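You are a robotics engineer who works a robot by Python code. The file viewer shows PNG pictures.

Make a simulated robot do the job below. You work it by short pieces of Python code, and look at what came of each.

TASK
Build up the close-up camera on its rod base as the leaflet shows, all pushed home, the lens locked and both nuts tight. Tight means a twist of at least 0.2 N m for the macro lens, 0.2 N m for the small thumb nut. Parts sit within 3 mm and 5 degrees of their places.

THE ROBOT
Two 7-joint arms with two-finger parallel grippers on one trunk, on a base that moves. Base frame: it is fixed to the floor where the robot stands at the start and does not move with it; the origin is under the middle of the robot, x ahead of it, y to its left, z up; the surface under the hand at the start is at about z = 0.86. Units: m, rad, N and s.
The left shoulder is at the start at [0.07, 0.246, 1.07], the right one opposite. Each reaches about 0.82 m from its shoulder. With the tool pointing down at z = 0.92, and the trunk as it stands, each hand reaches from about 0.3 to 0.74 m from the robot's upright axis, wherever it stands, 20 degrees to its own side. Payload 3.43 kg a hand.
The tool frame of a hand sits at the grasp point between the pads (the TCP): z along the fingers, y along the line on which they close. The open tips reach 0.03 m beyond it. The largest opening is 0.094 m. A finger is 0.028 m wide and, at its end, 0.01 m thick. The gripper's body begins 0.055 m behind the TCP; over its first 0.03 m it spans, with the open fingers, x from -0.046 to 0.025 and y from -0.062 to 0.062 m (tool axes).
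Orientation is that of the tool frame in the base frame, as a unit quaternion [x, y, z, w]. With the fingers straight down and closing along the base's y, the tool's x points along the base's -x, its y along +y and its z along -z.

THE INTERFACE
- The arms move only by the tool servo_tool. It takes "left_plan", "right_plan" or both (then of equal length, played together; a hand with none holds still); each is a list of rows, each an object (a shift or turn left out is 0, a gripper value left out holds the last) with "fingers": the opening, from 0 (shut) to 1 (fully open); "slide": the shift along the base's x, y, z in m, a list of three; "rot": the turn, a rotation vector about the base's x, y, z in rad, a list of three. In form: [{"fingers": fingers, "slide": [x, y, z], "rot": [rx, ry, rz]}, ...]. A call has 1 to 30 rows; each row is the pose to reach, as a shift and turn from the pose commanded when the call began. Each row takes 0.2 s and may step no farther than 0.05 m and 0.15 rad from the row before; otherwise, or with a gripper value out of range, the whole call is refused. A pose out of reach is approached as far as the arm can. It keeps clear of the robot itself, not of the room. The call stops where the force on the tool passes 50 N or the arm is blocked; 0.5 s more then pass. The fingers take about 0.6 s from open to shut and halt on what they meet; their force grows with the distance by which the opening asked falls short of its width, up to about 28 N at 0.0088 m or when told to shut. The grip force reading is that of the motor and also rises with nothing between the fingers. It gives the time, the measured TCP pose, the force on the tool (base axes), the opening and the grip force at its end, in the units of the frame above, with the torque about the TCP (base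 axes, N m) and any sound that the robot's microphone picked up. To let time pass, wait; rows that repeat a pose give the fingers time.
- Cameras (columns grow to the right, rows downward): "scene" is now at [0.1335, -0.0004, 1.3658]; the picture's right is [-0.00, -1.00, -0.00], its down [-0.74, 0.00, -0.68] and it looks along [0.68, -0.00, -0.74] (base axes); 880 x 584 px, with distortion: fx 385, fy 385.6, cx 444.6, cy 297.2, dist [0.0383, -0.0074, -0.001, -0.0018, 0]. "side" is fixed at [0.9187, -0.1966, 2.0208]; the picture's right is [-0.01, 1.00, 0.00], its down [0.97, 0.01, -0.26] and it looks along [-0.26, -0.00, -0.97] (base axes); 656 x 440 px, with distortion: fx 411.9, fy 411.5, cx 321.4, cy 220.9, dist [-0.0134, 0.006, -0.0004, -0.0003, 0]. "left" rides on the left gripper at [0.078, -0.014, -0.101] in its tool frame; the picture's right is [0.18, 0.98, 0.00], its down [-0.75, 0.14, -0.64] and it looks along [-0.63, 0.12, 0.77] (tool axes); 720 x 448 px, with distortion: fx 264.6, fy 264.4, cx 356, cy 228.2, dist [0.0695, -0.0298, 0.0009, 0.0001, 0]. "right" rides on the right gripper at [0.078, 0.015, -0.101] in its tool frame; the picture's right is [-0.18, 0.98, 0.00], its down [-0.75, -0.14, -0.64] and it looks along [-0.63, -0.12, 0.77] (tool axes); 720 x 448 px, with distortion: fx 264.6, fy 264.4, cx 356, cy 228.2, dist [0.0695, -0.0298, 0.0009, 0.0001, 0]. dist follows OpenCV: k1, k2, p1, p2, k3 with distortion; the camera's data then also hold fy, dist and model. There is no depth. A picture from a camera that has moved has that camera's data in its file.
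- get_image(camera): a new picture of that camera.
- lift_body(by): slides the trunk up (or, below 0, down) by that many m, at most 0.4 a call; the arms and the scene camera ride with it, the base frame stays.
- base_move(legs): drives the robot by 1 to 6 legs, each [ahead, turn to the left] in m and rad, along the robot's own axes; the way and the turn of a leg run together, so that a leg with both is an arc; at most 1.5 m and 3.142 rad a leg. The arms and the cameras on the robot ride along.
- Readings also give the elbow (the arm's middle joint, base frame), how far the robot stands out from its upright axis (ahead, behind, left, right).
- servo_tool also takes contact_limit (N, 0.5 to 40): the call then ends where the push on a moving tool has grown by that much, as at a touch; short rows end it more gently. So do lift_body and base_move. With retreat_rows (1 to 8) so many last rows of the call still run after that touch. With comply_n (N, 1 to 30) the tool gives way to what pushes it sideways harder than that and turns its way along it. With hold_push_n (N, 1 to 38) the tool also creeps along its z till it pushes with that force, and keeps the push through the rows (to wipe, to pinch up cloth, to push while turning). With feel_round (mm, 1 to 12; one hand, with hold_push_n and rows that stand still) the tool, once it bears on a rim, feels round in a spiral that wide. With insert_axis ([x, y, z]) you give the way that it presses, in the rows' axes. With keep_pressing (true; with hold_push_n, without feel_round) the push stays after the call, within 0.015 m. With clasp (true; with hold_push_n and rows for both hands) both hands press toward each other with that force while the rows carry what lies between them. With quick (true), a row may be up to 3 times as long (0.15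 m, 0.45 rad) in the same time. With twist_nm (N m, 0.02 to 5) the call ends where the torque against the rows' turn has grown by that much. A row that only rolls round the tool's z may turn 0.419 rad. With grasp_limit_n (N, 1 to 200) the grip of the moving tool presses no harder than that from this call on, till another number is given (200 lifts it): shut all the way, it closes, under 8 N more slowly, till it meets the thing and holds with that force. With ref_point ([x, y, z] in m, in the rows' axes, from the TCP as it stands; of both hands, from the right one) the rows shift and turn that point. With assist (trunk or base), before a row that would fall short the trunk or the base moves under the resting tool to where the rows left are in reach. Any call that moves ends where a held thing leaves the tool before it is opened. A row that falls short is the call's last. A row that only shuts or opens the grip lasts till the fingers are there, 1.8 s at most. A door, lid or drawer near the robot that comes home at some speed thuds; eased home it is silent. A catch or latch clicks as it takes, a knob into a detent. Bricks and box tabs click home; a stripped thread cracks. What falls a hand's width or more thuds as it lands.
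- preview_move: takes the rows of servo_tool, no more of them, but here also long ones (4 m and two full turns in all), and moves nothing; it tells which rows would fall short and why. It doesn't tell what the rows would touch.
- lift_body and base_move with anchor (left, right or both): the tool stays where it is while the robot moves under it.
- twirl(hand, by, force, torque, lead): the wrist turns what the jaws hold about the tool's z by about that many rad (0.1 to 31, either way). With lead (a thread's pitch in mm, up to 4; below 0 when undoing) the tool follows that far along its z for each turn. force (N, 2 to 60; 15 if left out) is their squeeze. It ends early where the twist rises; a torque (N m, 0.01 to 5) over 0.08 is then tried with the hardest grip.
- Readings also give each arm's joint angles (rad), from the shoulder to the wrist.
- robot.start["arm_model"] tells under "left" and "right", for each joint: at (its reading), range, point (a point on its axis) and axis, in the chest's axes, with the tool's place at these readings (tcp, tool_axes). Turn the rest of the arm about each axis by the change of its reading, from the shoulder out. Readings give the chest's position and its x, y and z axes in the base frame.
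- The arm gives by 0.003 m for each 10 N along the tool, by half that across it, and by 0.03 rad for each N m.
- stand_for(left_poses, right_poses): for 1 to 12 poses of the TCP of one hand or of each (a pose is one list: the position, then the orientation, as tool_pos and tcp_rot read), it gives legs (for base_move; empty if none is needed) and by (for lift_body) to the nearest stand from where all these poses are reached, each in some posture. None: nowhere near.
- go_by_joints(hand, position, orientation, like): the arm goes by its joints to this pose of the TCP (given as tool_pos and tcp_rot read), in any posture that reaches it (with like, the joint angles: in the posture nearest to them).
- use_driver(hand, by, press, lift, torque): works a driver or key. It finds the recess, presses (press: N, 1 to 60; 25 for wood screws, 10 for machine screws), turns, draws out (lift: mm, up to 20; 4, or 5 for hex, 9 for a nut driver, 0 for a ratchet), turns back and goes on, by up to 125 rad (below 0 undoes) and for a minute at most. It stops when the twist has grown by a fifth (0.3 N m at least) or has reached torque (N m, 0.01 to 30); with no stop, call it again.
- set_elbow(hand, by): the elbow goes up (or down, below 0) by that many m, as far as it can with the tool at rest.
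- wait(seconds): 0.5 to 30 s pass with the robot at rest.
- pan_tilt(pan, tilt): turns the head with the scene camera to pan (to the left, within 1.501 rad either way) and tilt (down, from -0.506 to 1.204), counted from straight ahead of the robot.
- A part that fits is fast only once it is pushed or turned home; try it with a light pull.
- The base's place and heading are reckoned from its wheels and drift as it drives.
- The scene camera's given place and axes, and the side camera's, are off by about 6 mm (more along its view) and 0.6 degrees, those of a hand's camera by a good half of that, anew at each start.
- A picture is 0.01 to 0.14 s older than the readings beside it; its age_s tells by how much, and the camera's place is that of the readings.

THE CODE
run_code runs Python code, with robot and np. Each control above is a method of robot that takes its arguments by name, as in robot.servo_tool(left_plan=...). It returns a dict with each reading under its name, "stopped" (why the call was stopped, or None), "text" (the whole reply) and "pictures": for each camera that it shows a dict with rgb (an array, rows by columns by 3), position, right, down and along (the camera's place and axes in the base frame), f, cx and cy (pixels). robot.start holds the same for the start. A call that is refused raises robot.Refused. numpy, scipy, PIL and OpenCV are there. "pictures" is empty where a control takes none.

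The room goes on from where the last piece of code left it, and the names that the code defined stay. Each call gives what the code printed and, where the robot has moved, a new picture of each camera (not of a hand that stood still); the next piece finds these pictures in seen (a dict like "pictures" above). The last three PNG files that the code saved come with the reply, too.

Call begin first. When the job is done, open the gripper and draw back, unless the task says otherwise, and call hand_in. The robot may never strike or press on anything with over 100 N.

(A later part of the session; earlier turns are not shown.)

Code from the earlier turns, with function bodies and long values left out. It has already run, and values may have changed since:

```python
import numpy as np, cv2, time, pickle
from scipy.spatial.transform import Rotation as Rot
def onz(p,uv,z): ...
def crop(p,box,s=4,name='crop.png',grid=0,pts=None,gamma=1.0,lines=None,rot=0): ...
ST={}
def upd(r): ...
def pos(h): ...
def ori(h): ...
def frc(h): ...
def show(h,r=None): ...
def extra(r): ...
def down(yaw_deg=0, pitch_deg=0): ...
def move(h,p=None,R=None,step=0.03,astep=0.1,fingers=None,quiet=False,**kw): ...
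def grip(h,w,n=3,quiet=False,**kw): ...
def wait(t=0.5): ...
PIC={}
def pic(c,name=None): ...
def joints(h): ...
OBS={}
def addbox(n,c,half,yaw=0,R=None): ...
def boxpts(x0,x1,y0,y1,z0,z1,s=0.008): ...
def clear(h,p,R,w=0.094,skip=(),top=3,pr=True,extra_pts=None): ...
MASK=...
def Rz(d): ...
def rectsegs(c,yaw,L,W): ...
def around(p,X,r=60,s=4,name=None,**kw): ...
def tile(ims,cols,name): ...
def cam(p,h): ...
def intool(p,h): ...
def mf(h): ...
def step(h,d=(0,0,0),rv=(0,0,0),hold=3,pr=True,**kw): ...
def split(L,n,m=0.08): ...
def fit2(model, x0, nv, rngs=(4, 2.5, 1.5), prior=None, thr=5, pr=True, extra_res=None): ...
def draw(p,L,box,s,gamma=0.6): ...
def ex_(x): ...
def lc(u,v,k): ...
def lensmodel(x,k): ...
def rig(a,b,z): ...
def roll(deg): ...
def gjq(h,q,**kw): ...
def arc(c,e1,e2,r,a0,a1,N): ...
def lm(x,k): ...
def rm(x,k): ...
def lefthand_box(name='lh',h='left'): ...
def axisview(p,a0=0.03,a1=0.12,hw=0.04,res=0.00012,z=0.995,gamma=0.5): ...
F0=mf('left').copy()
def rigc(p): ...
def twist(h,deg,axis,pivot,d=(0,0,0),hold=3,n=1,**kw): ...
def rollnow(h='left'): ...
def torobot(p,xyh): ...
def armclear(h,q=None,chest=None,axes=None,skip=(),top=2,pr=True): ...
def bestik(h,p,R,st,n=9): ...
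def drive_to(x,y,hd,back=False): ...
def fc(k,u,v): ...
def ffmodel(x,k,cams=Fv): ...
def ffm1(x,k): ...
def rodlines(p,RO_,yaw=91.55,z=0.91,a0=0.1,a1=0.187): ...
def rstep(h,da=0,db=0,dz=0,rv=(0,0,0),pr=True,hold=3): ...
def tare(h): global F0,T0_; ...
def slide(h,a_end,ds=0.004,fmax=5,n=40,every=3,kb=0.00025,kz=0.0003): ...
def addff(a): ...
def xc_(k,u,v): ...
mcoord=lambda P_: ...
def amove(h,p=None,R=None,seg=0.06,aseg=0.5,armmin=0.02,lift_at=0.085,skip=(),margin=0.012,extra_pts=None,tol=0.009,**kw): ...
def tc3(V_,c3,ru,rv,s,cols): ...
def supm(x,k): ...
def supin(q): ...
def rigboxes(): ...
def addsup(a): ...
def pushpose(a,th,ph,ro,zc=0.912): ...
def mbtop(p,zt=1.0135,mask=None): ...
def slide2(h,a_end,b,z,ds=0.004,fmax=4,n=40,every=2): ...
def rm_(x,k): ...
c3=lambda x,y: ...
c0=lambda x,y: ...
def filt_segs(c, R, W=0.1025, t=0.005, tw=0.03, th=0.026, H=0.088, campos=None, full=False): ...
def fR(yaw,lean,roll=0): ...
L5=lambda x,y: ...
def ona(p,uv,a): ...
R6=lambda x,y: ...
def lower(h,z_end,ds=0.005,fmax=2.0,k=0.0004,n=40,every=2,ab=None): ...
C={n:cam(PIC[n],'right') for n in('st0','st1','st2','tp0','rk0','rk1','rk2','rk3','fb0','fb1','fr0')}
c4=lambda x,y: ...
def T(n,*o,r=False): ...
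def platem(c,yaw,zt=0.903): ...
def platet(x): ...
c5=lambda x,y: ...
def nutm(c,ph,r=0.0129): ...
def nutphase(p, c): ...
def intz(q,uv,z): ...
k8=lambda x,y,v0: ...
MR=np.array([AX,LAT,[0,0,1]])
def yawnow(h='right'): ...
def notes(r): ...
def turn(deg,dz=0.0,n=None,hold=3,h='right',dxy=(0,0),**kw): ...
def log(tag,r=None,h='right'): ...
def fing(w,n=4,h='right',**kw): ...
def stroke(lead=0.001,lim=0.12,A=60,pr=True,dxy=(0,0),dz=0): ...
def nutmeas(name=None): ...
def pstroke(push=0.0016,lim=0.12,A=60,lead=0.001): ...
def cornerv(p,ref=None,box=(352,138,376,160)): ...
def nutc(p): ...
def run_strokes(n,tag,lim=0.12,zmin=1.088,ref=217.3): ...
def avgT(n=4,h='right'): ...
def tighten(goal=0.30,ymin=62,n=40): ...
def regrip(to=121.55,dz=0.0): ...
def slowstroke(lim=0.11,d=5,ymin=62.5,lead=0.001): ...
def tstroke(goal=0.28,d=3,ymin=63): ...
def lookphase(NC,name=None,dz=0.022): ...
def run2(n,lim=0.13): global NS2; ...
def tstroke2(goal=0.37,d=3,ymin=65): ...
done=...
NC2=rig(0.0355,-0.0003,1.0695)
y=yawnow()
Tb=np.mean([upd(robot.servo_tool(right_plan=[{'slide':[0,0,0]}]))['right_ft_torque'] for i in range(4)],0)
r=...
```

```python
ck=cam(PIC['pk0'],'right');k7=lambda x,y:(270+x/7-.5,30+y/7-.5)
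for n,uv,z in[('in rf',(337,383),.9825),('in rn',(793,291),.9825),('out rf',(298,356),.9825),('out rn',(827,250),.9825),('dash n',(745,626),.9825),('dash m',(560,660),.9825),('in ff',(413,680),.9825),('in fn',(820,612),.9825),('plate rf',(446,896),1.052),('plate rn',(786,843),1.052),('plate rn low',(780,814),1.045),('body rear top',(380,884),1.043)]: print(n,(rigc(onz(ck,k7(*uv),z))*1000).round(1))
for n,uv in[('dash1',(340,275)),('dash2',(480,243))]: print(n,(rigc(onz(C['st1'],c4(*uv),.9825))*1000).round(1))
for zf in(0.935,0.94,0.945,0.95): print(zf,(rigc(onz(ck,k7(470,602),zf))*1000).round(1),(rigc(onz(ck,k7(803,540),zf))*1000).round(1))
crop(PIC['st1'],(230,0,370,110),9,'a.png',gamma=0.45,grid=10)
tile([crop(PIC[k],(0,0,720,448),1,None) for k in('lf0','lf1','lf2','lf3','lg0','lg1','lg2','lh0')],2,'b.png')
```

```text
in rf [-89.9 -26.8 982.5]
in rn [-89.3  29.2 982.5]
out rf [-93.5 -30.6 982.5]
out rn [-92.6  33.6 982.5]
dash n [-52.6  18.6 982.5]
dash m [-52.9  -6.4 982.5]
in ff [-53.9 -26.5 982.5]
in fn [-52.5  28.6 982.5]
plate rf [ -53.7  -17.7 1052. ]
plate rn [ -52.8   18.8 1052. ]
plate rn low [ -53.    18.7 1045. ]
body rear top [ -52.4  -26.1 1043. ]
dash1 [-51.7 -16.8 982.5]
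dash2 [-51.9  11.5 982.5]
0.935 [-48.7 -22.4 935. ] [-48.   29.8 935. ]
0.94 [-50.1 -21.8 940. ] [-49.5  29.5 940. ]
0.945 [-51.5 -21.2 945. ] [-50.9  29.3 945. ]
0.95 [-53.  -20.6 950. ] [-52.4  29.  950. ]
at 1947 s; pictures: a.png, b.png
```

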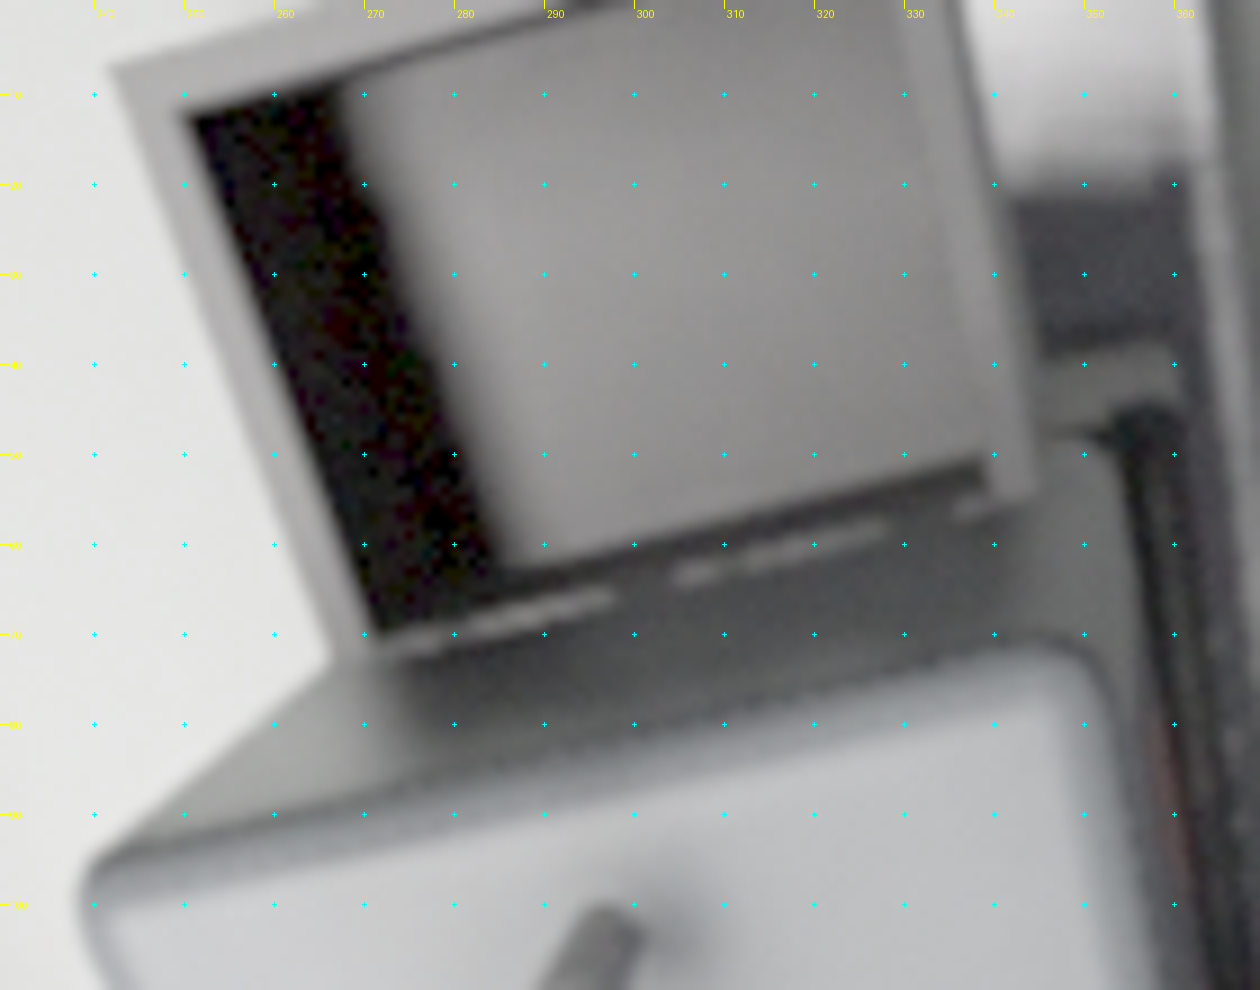

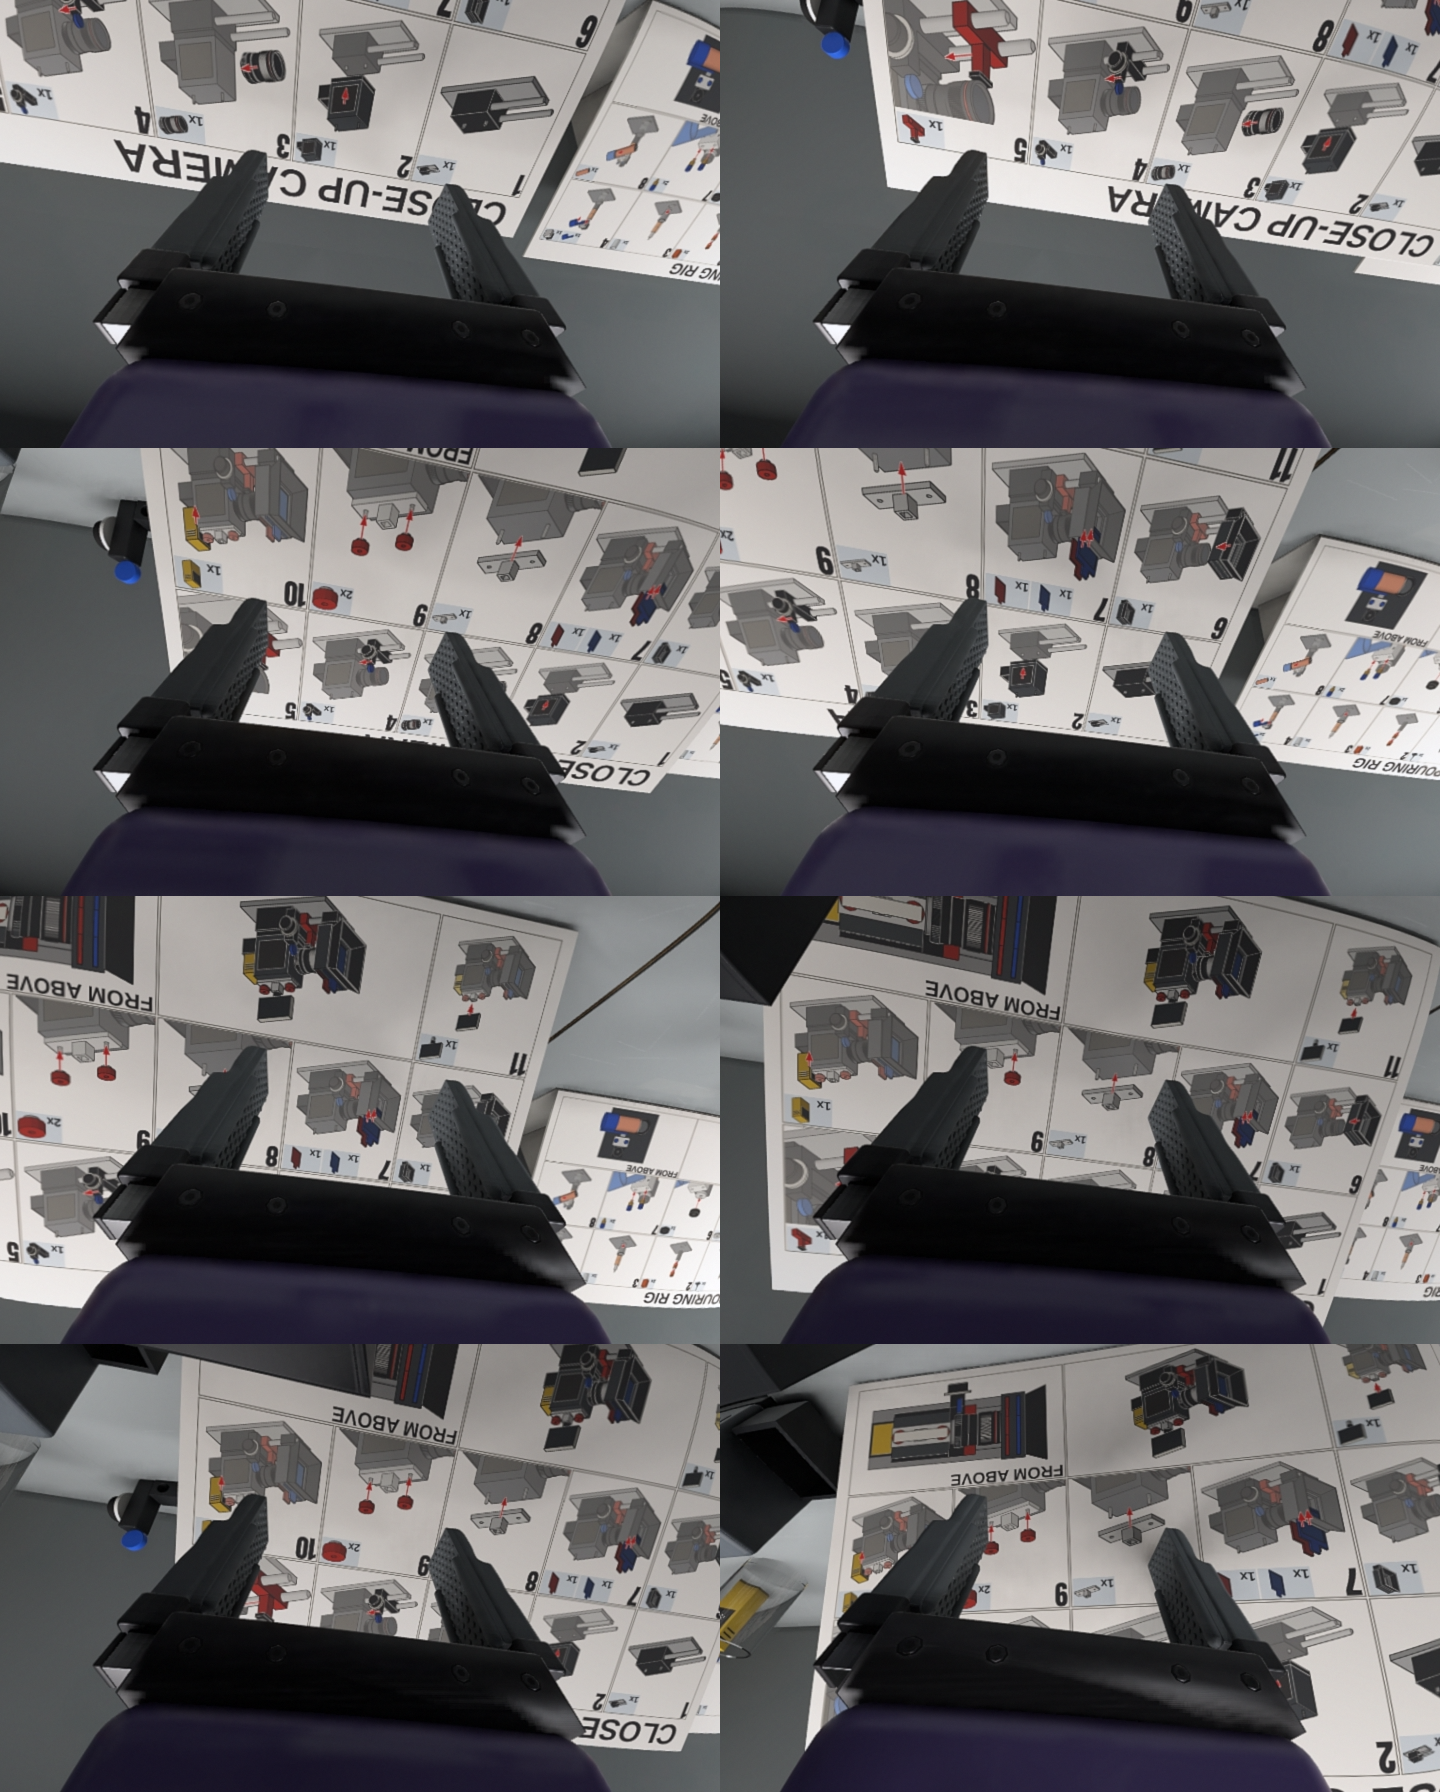

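```python
amove('right',[0.62,-0.30,1.18],down(71.55))
r=upd(robot.base_move(legs=[[0,float(np.radians(20.5))]]));extra(r);print(ST['robot x, y, heading'],r['stopped'])
amove('right',[0.775,-0.06,1.10],down(91.55),margin=0.015)
amove('right',[0.808,-0.042,1.03],down(91.55),margin=0.015,step=0.02);wait(0.5);joints('right');armclear('right');clear('right',pos('right'),ori('right'),0.094)
a=cam(pic('right','ba0'),'right');b=cam(PIC['n2d'],'right')
def battm(c,yaw,L,W,zt,campos):
    R=Rz(yaw);P=lambda l,w,z:np.array([c[0],c[1],0])+R@np.array([l,w,z])
    S=split(rectsegs(P(0,0,zt),yaw,L,W),8)
    return S
x=fit2(lambda x,k:((a,b)[k],MASK['right'],battm(x[:2],x[2],x[3],x[4],x[5],None)),[0.808,-0.0415,1.55,0.055,0.035,0.943],2,rngs=(6,3,1.5))
tile([draw(a,battm(x[:2],x[2],x[3],x[4],x[5],None),(280,70,440,200),5),draw(b,battm(x[:2],x[2],x[3],x[4],x[5],None),(140,10,330,150),4)],2,'a.png');BX=x
```

```text
[0.0857, -0.099, 0.558] None
right [1.866, 0.579, 0.846, 0.99, -0.604, -1.504, -0.368] elbow [0.5609, -0.2538, 1.3069] chest [0.0867, -0.0971, 1.2527]
arm clear [(0.1243, 'wrist', 'leaflet'), (0.1373, 'fore2', 'leaflet')]
clear [(0.0601, 'finger', 'batt'), (0.0626, 'finger', 'monitor'), (0.0742, 'finger', 'glass')]
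fit [ 0.8092 -0.0415  1.1922  0.0545  0.0351  0.9452] n 64 med px 0.24
at 1957 s; pictures: scene, right, left, side, a.png
```

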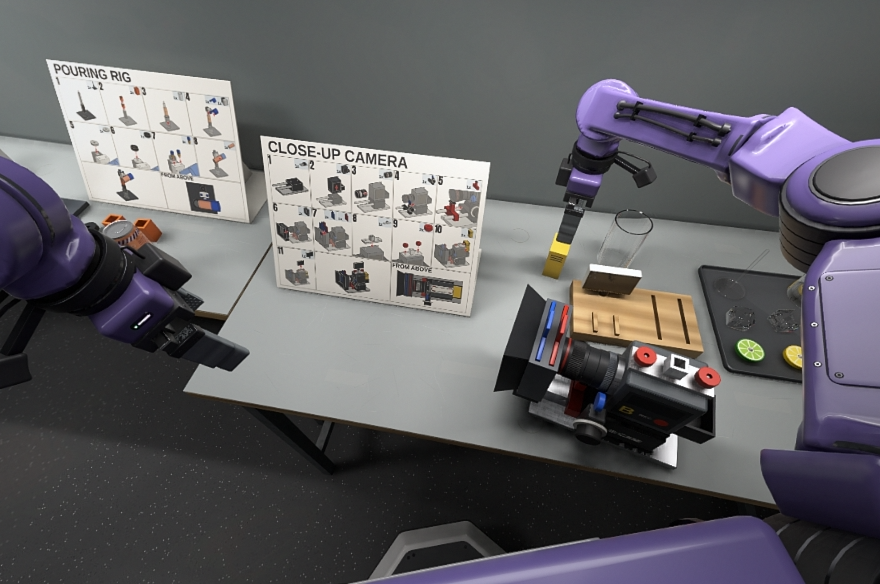

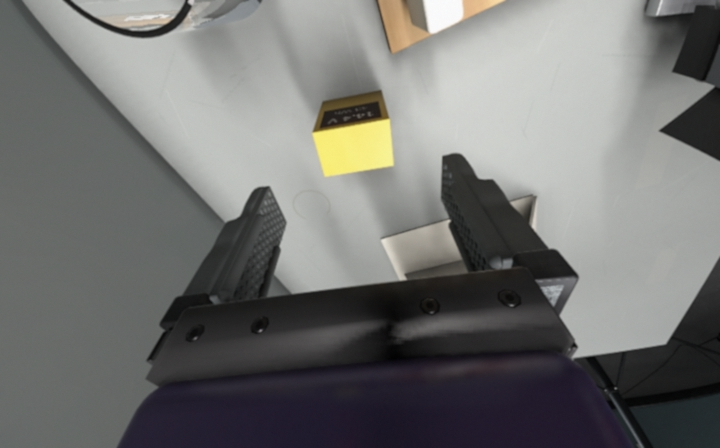

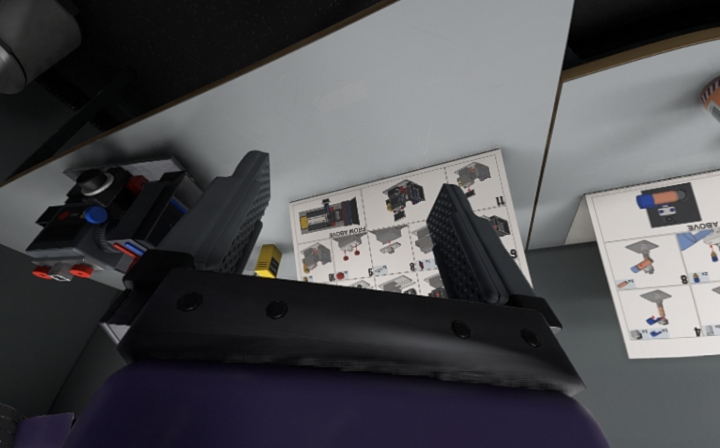

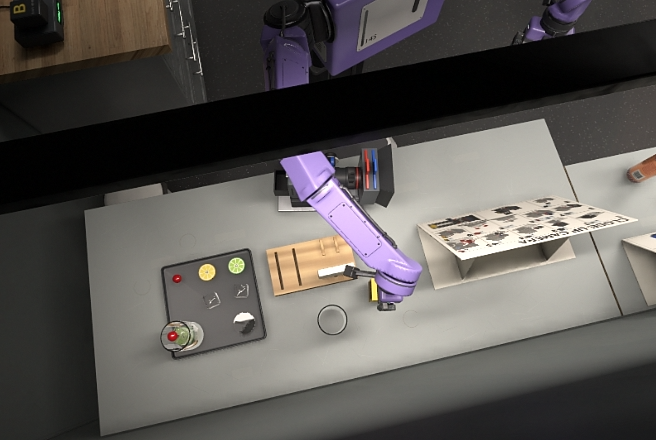

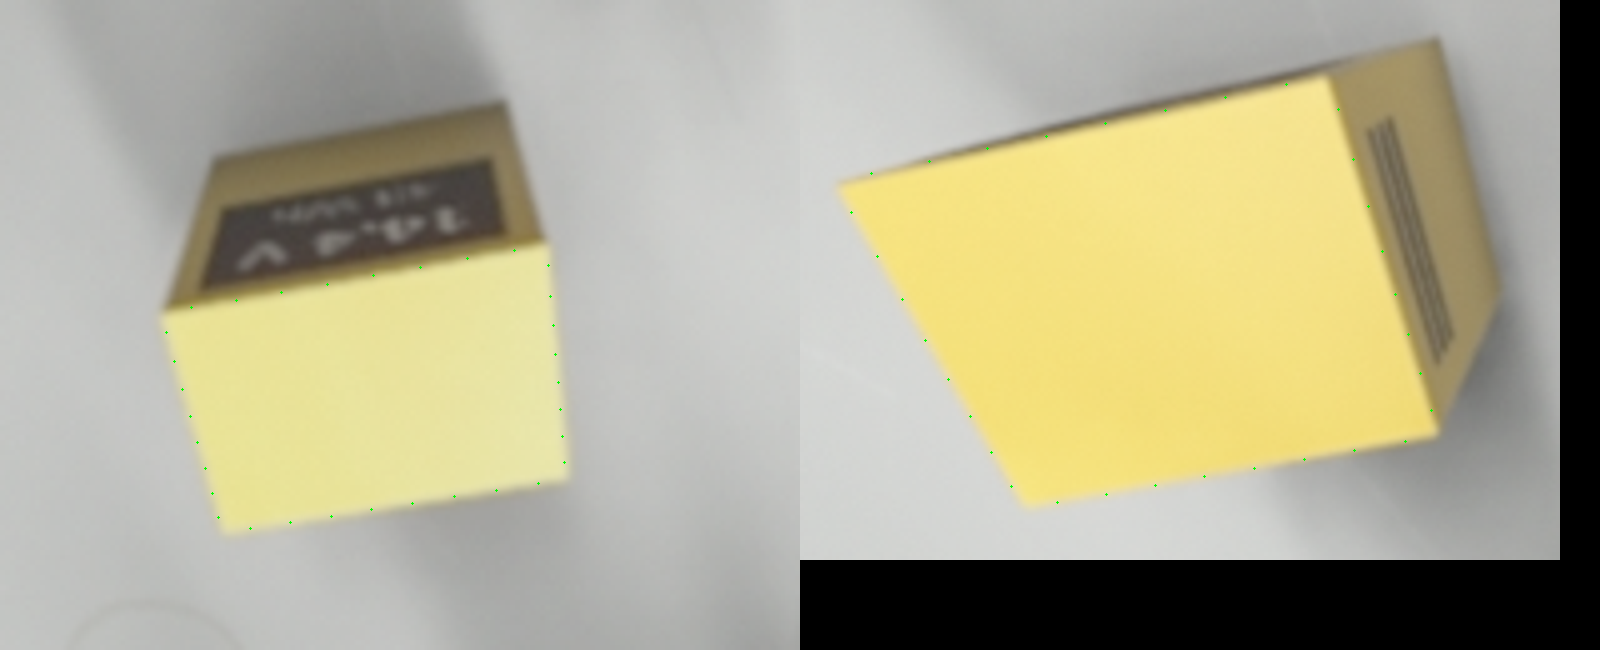

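```python
Rb=down(91.2);PBa=np.array([0.8092,-0.0415,0.947])
grip('right',0.075,n=4,quiet=True)
clear('right',PBa,Rb,0.075,skip=('batt',),top=4)
amove('right',[*PBa[:2],0.985],Rb,step=0.012,skip=('batt',),margin=0.008,lift_at=0.05)
wait(0.5);q=intool(pic('right','ba1'),'right');hb=pos('right')[2]-0.945
def batt_t(x,h):
    return split(rectsegs([x[0],x[1],h],90+x[2],0.0546,0.035),8)
xb=fit2(lambda x,k:(q,None,batt_t(x,hb)),[0,0,0],1,rngs=(4,2))
PBa[:2]=(pos('right')+ori('right').apply([xb[0],xb[1],hb]))[:2];print(PBa)
tare('right')
move('right',PBa,Rb,step=0.008,tol=0.009,contact_limit=3)
r=upd(robot.servo_tool(right_plan=[{'fingers':float(w/0.094)} for w in(0.069,0.064,0.060,0.057,0.054,0.051,0.047,0.042,0.03,0,0,0)]));extra(r);wait(0.6);show('right');print(mf('right')-F0)
PBapick=pos('right').copy()
for i in range(3): r=step('right',[0,0,0.003],hold=2)
move('right',[*PBa[:2],1.02],Rb,step=0.015,tol=0.009);wait(0.5)
q=intool(pic('right','ba2'),'right');hb=PBapick[2]-0.945
def batt_t2(x):
    R=Rot.from_euler('zy',[x[2],x[4]],degrees=True).as_matrix();P=lambda w,l,z:np.array([x[0],x[1],x[3]])+R@np.array([w,l,z])
    return split([(P(0.0175,-0.02,0),P(0.0175,0.02,0)),(P(-0.0175,-0.015,0),P(-0.0175,0.015,0)),(P(0.0175,-0.0265,0.085),P(0.0175,0.0265,0.085)),(P(0.0175,-0.0273,0.04),P(0.0175,-0.0273,0.085)),(P(0.0175,0.0273,0.04),P(0.0175,0.0273,0.085))],8)
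xb=fit2(lambda x,k:(q,None,batt_t2(x)),[0,0,0,hb,0],1,rngs=(4,2),prior=[.004,.004,1,.001,2])
draw(q,batt_t2(xb),(270,110,450,270),6).save('a.png')
```

```text
clear [(0.0452, 'finger', 'rack'), (0.0471, 'finger', 'monitor'), (0.0553, 'body', 'monitor'), (0.0555, 'cam', 'glass')]
fit [ 0.001  -0.0003 -0.3719] n 32 med px 0.15
[ 0.8097 -0.042   0.947 ]
tare [ 0.15 -0.01 -0.06] [-0.02  0.    0.02]
  >> right joints allow a turn about the tool's z of: [3.84, -2.618]
right pos [ 0.8107 -0.0433  0.947 ] x [ 0.023 -1.    -0.004] z [-0.001  0.004 -1.   ] F [0.0, -0.2, -0.3] T [-0.02, -0.02, -0.03] open 0.075 grip 0.0 stop None
  >> right joints allow a turn about the tool's z of: [3.84, -2.618]
right pos [ 0.8102 -0.0437  0.9465] x [ 0.023 -1.    -0.004] z [-0.001  0.004 -1.   ] F [0.3, -1.5, 0.7] T [0.03, -0.04, -0.02] open 0.0557 grip 27.7 stop None
[-0.51 -0.12  0.5 ]
[ 0.8103 -0.0434  0.9486] F [ 0.1 -0.1 -2.1] T [-0.01, 0.03, -0.07] 0.0557
[ 0.8099 -0.0426  0.9538] F [ 0.  -0.3 -2.2] T [-0.04, 0.0, -0.01] 0.0557
[ 0.81   -0.0432  0.9569] F [-0.   0.3 -2.4] T [-0.01, -0.03, -0.01] 0.0557
  >> right joints allow a turn about the tool's z of: [3.84, -2.793]
right pos [ 0.81   -0.0414  1.019 ] x [ 0.023 -1.    -0.004] z [-0.001  0.004 -1.   ] F [0.0, 0.2, -2.5] T [0.03, -0.01, -0.01] open 0.0557 grip 27.8 stop None
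fit [-0.0014 -0.0001 -0.0276  0.003  -0.1149] n 36 med px 0.06
at 1972 s; pictures: scene, right, side, a.png
```

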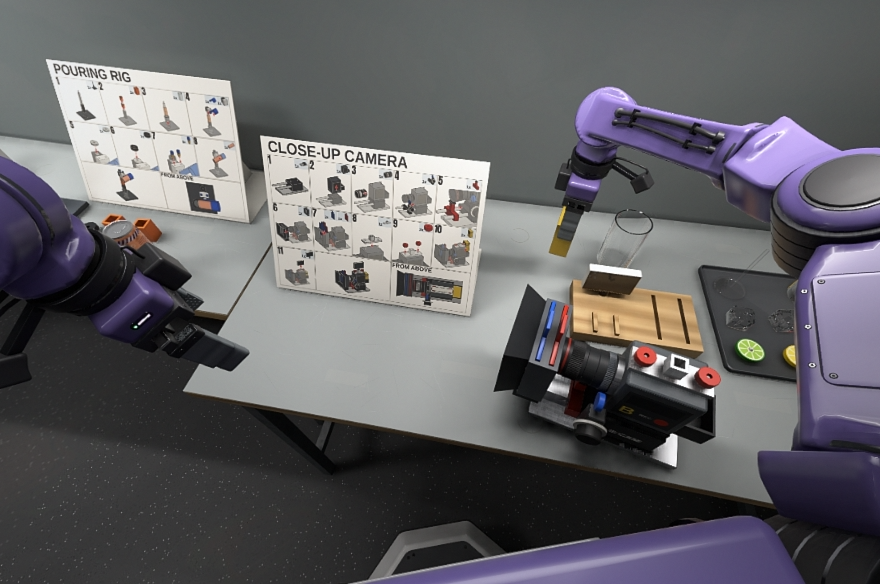

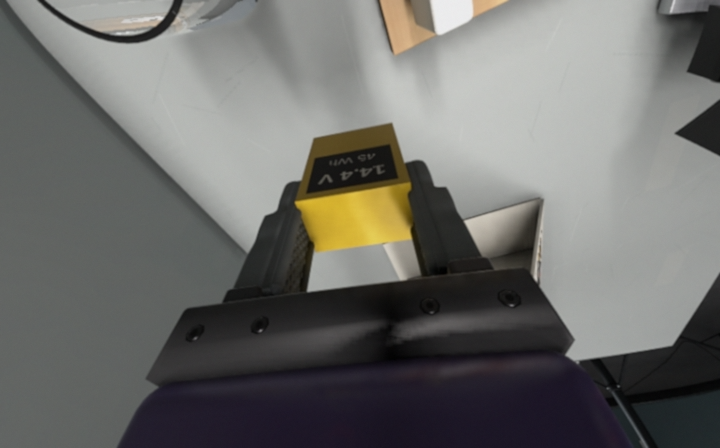

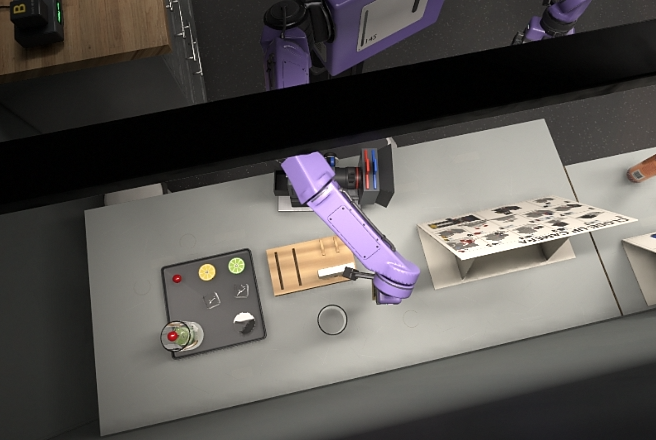

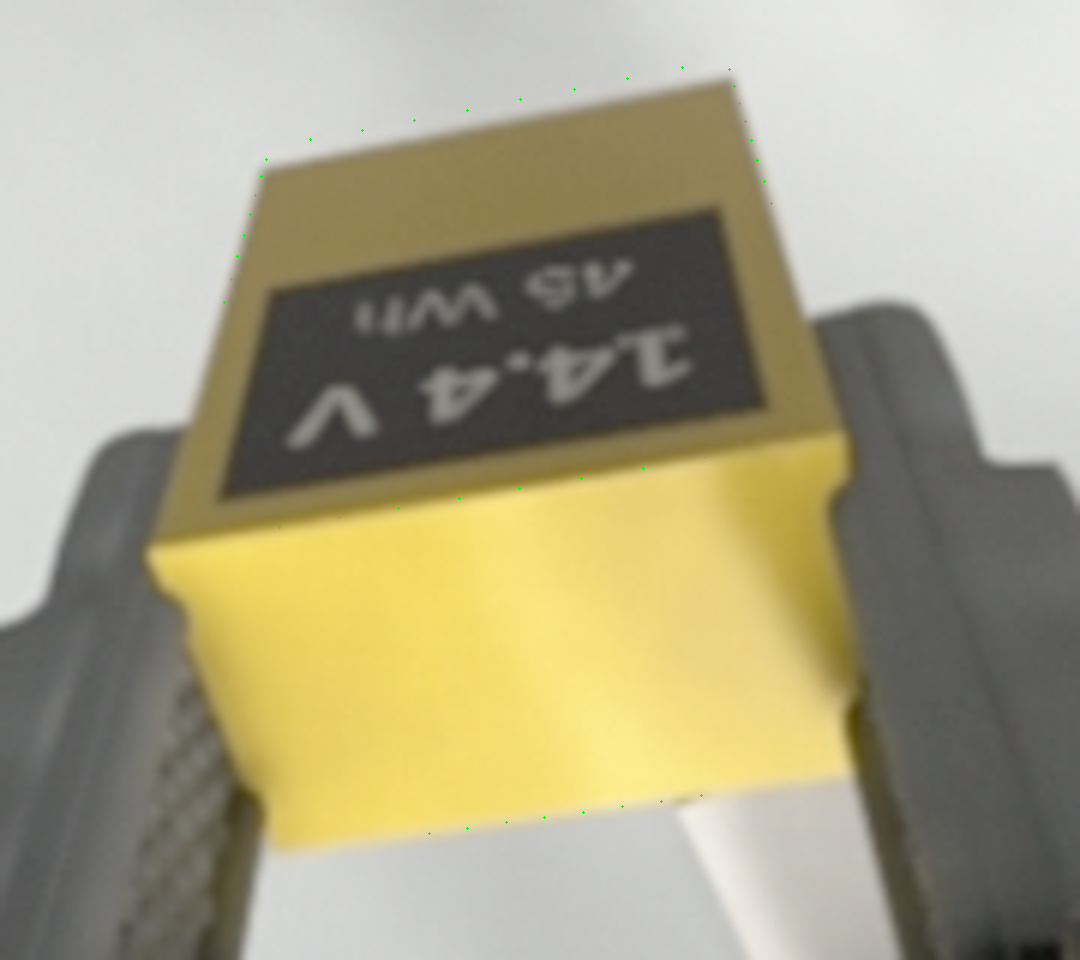

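```python
OBS.pop('batt');BP=boxpts(-0.0195,0.0165,-0.028,0.028,0.003,0.087)
amove('right',[0.79,-0.05,1.13],down(91.55),extra_pts=BP,step=0.02)
amove('right',[0.68,-0.10,1.20],down(91.55),extra_pts=BP,step=0.02)
r=upd(robot.base_move(legs=[[0,float(0.202-ST['robot x, y, heading'][2])]]));extra(r);print(ST['robot x, y, heading'],r['stopped']);show('right')
amove('right',rig(-0.11,0.001,1.19),down(91),extra_pts=BP,step=0.02)
addbox('pocket',rig(-0.0715,0.001,0.9635),[0.022,0.032,0.019],91)
amove('right',rig(-0.095,0.001,1.10),down(91),extra_pts=BP,step=0.015,margin=0.008);joints('right')
wait(0.5);p=pic('right','ba3');cp=cam(p,'right')
def pocketm(c,yaw,z=0.9825,sides='rnf'):
    R=Rz(yaw);P=lambda a,b:np.array([c[0],c[1],z])+R@np.array([a,b,0])
    return [(P(-0.0183,-0.028),P(-0.0183,0.028)),(P(-0.022,-0.032),P(-0.022,0.032)),(P(-0.0183,0.028),P(0.0183,0.028)),(P(-0.0183,-0.028),P(0.0183,-0.028)),(P(-0.022,0.032),P(0.0183,0.032)),(P(-0.022,-0.032),P(0.0183,-0.032))]
draw(cp,split(pocketm(rig(-0.0713,0.0011,0),90.95),8),(270,70,450,270),5,gamma=0.5).save('a.png')
around(pic('scene'),rig(-0.07,0,1.01),(55,55),8,'b.png',gamma=0.6)
```

```text
[0.0859, -0.0987, 0.201] None
right pos [ 0.6425 -0.309   1.199 ] x [-0.322 -0.947  0.007] z [ 0.    -0.007 -1.   ] F [0.4, 0.3, -2.6] T [0.03, 0.04, 0.0] open 0.0557 grip 27.9 stop None
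right [2.506, 1.391, 0.728, 2.255, -0.812, -1.876, -0.002] elbow [0.3212, -0.5874, 1.2926] chest [0.0862, -0.098, 1.2502]
at 1986 s; pictures: scene, right, left, side, a.png, b.png
```

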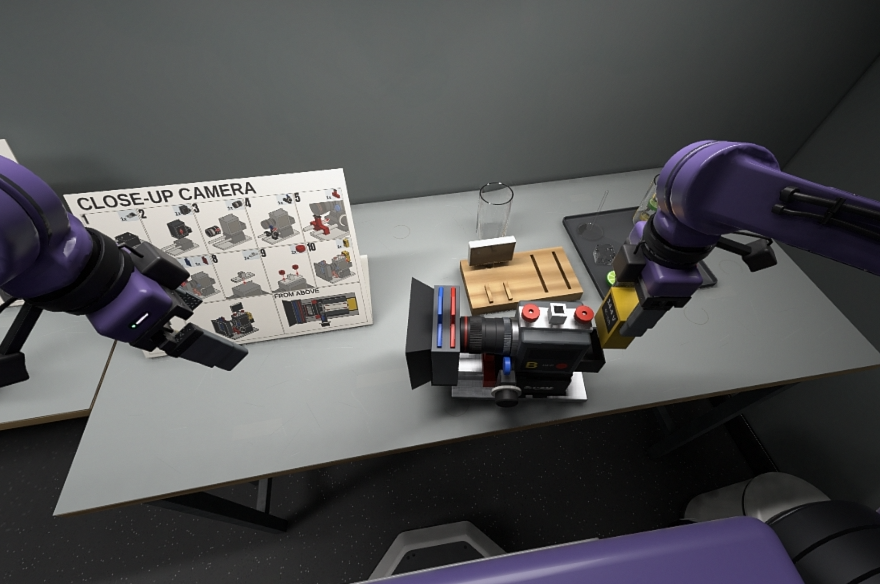

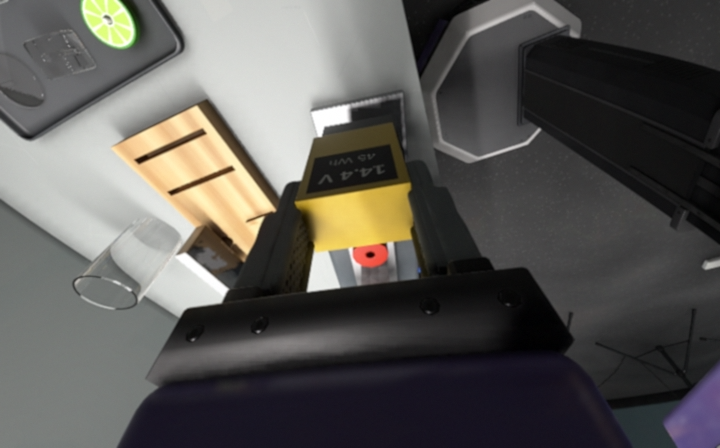

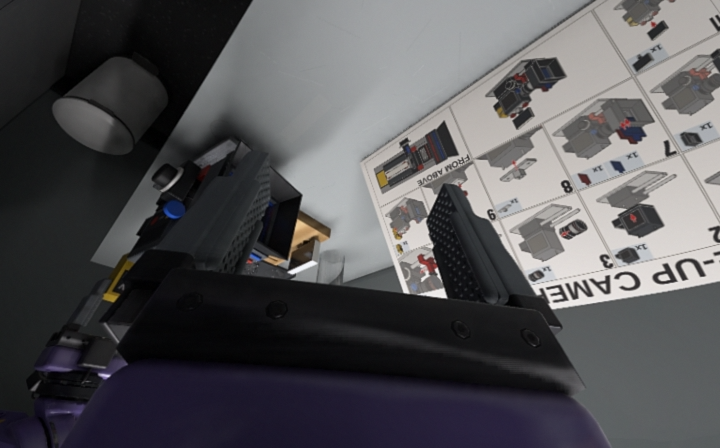

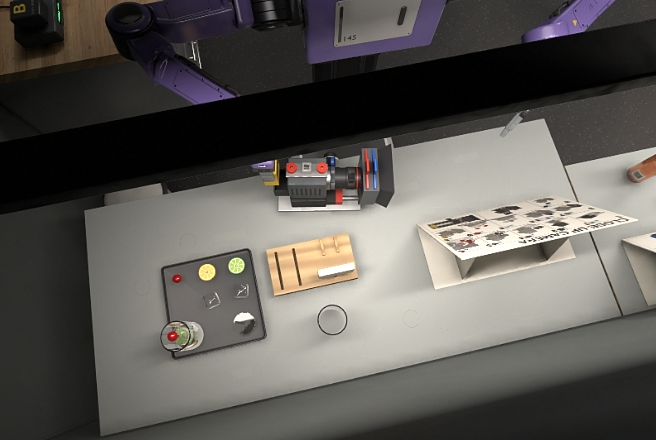

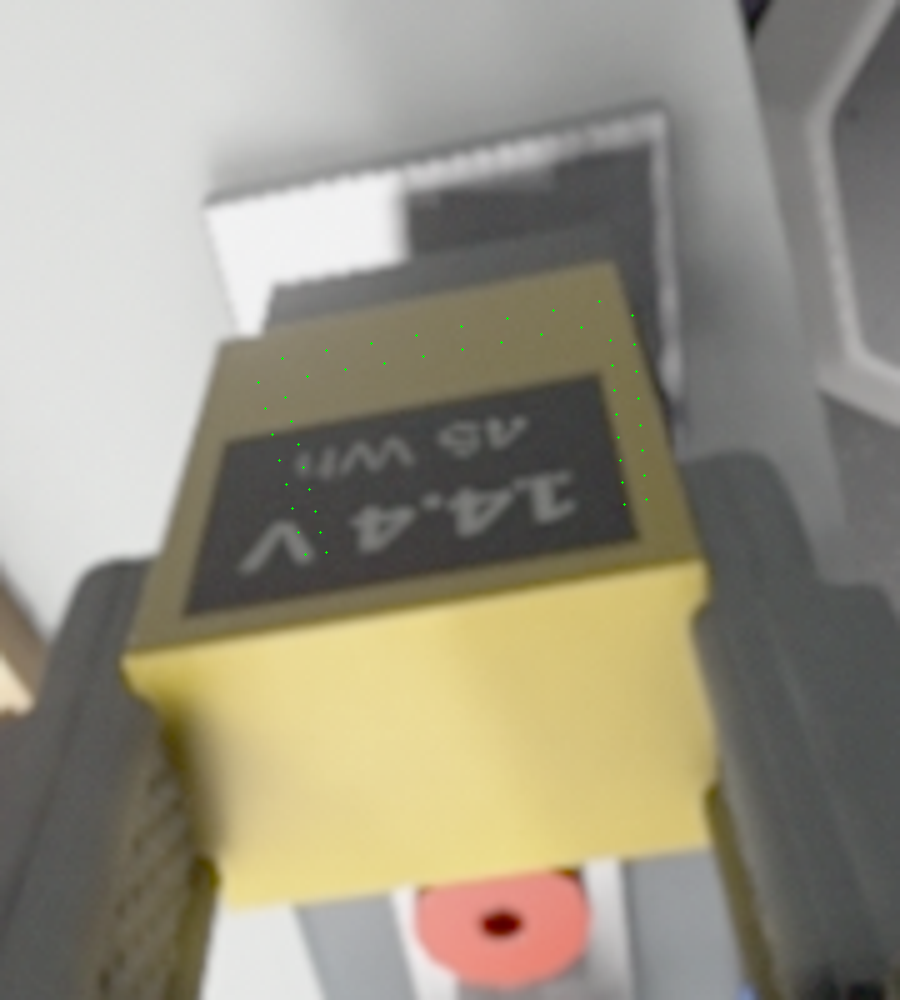

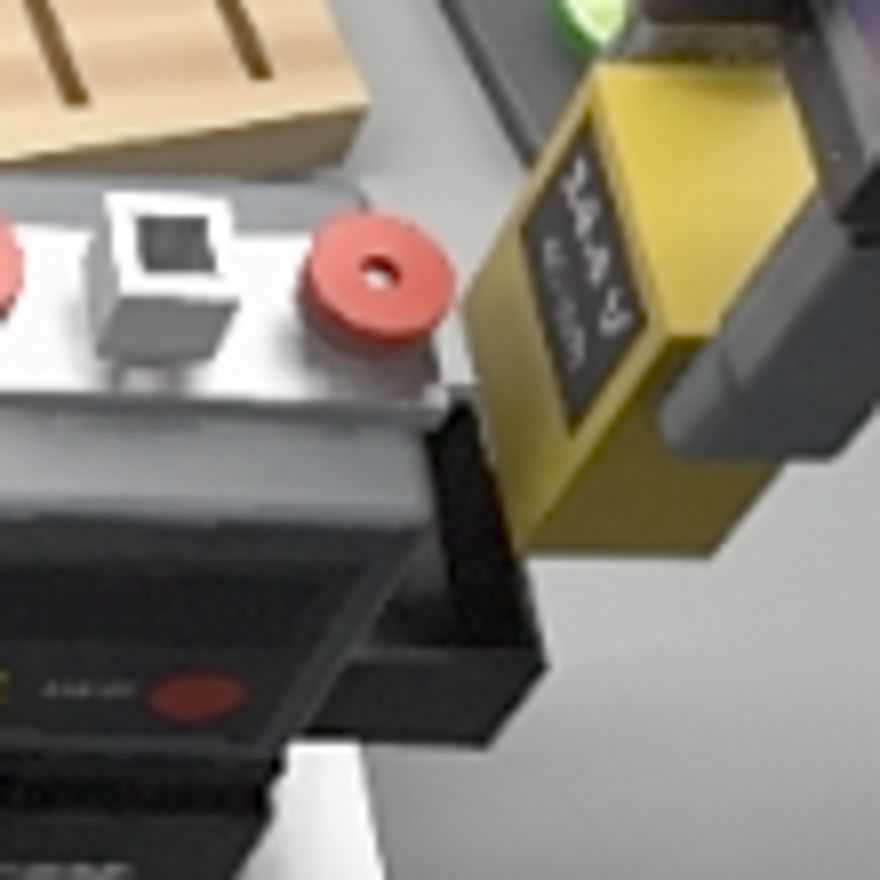

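```python
move('right',rig(-0.0765,0.001,1.085),down(91),step=0.006,tol=0.009,contact_limit=2);wait(0.5)
p=pic('right','ba4');q=intool(p,'right');cp=cam(p,'right');print(rigc(pos('right')))
draw(cp,split(pocketm(rig(-0.0713,0.0011,0),90.95),8),(290,85,420,165),9,gamma=0.45).save('a.png')
around(pic('scene'),rig(-0.07,0,1.01),(55,55),8,'b.png',gamma=0.6)
```

```text
>> right joints allow a turn about the tool's z of: [4.712, -2.967]
right pos [ 0.5256 -0.3073  1.0855] x [ 0.016 -1.    -0.004] z [-0.007  0.004 -1.   ] F [-0.4, -0.2, -2.5] T [0.02, 0.02, 0.0] open 0.0557 grip 27.4 stop None
[-0.0771  0.0011  1.0855]
at 1989 s; pictures: scene, right, side, a.png, b.png
```

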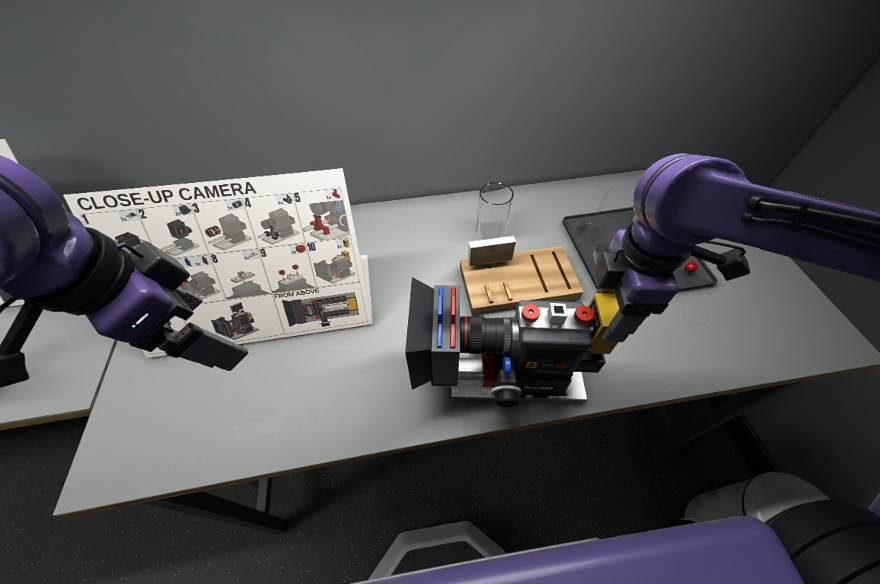

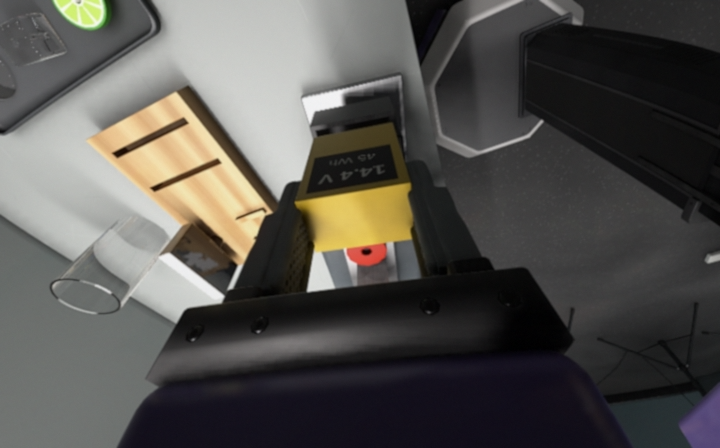

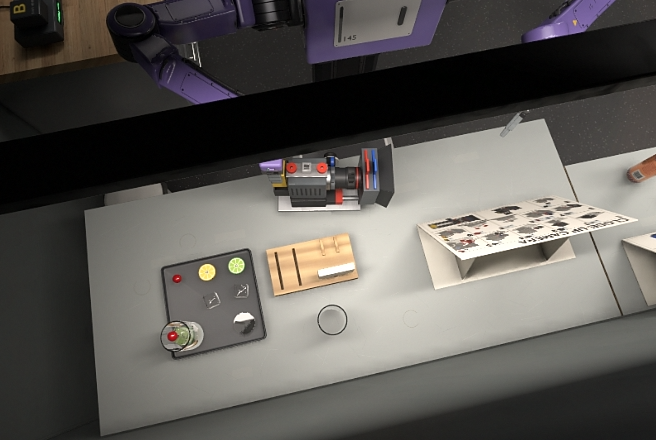

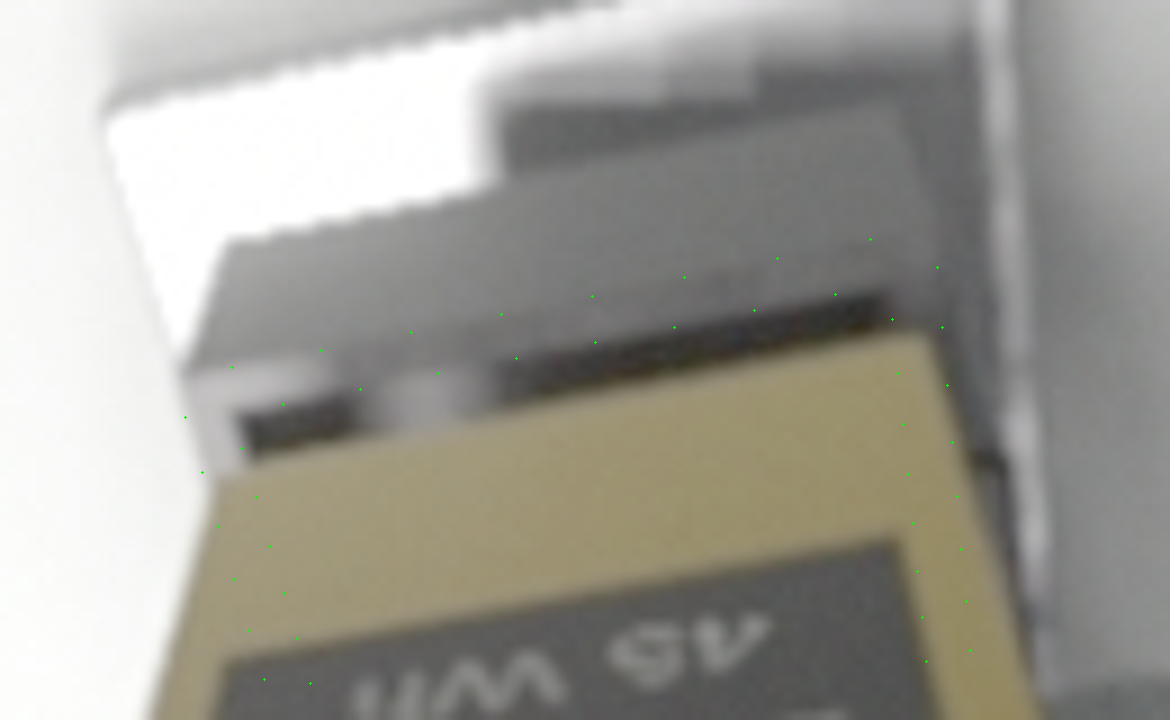

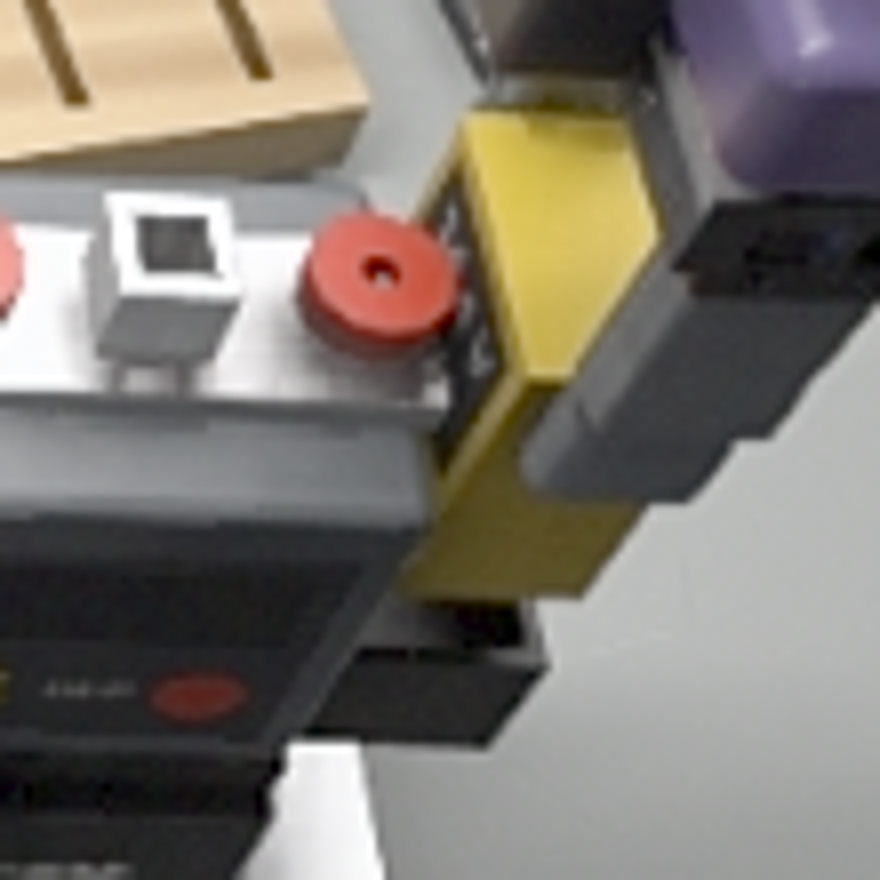

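```python
k9=lambda x,y:(290+x/9-.5,85+y/9-.5);hz=pos('right')[2]-0.9825
for n,uv,z in[('in rf',(236,414),hz),('in rn',(888,290),hz),('bat rf',(217,481),0.0865),('bat rn',(930,334),0.0865)]: print(n,(intz(q,k9(*uv),z)*1000).round(1))
tare('right')
rstep('right',0.001,0,-0.010)
for i in range(8):
    f=rstep('right',0.0007,0,0)
    if f[0]<-0.9: break
```

```text
in rf [ 13.3 -28.9 103. ]
in rn [ 13.1  26.8 103. ]
bat rf [ 14.  -28.4  86.5]
bat rn [14.7 28.5 86.5]
tare [-0.02  0.04 -2.19] [-0.007  0.013 -0.027]
[ -74.8    0.9 1074.9] F [ 0.1 -0.3 -0.3] T [-0.   -0.03  0.01] 
[ -75.1    1.3 1075.1] F [-0.6 -0.3 -0.2] T [-0.02  0.    0.06] 
[ -75.9    0.2 1074. ] F [-1.5 -0.6  0.2] T [ 0.04  0.05 -0.01]
at 1994 s; pictures: scene, right, side
```

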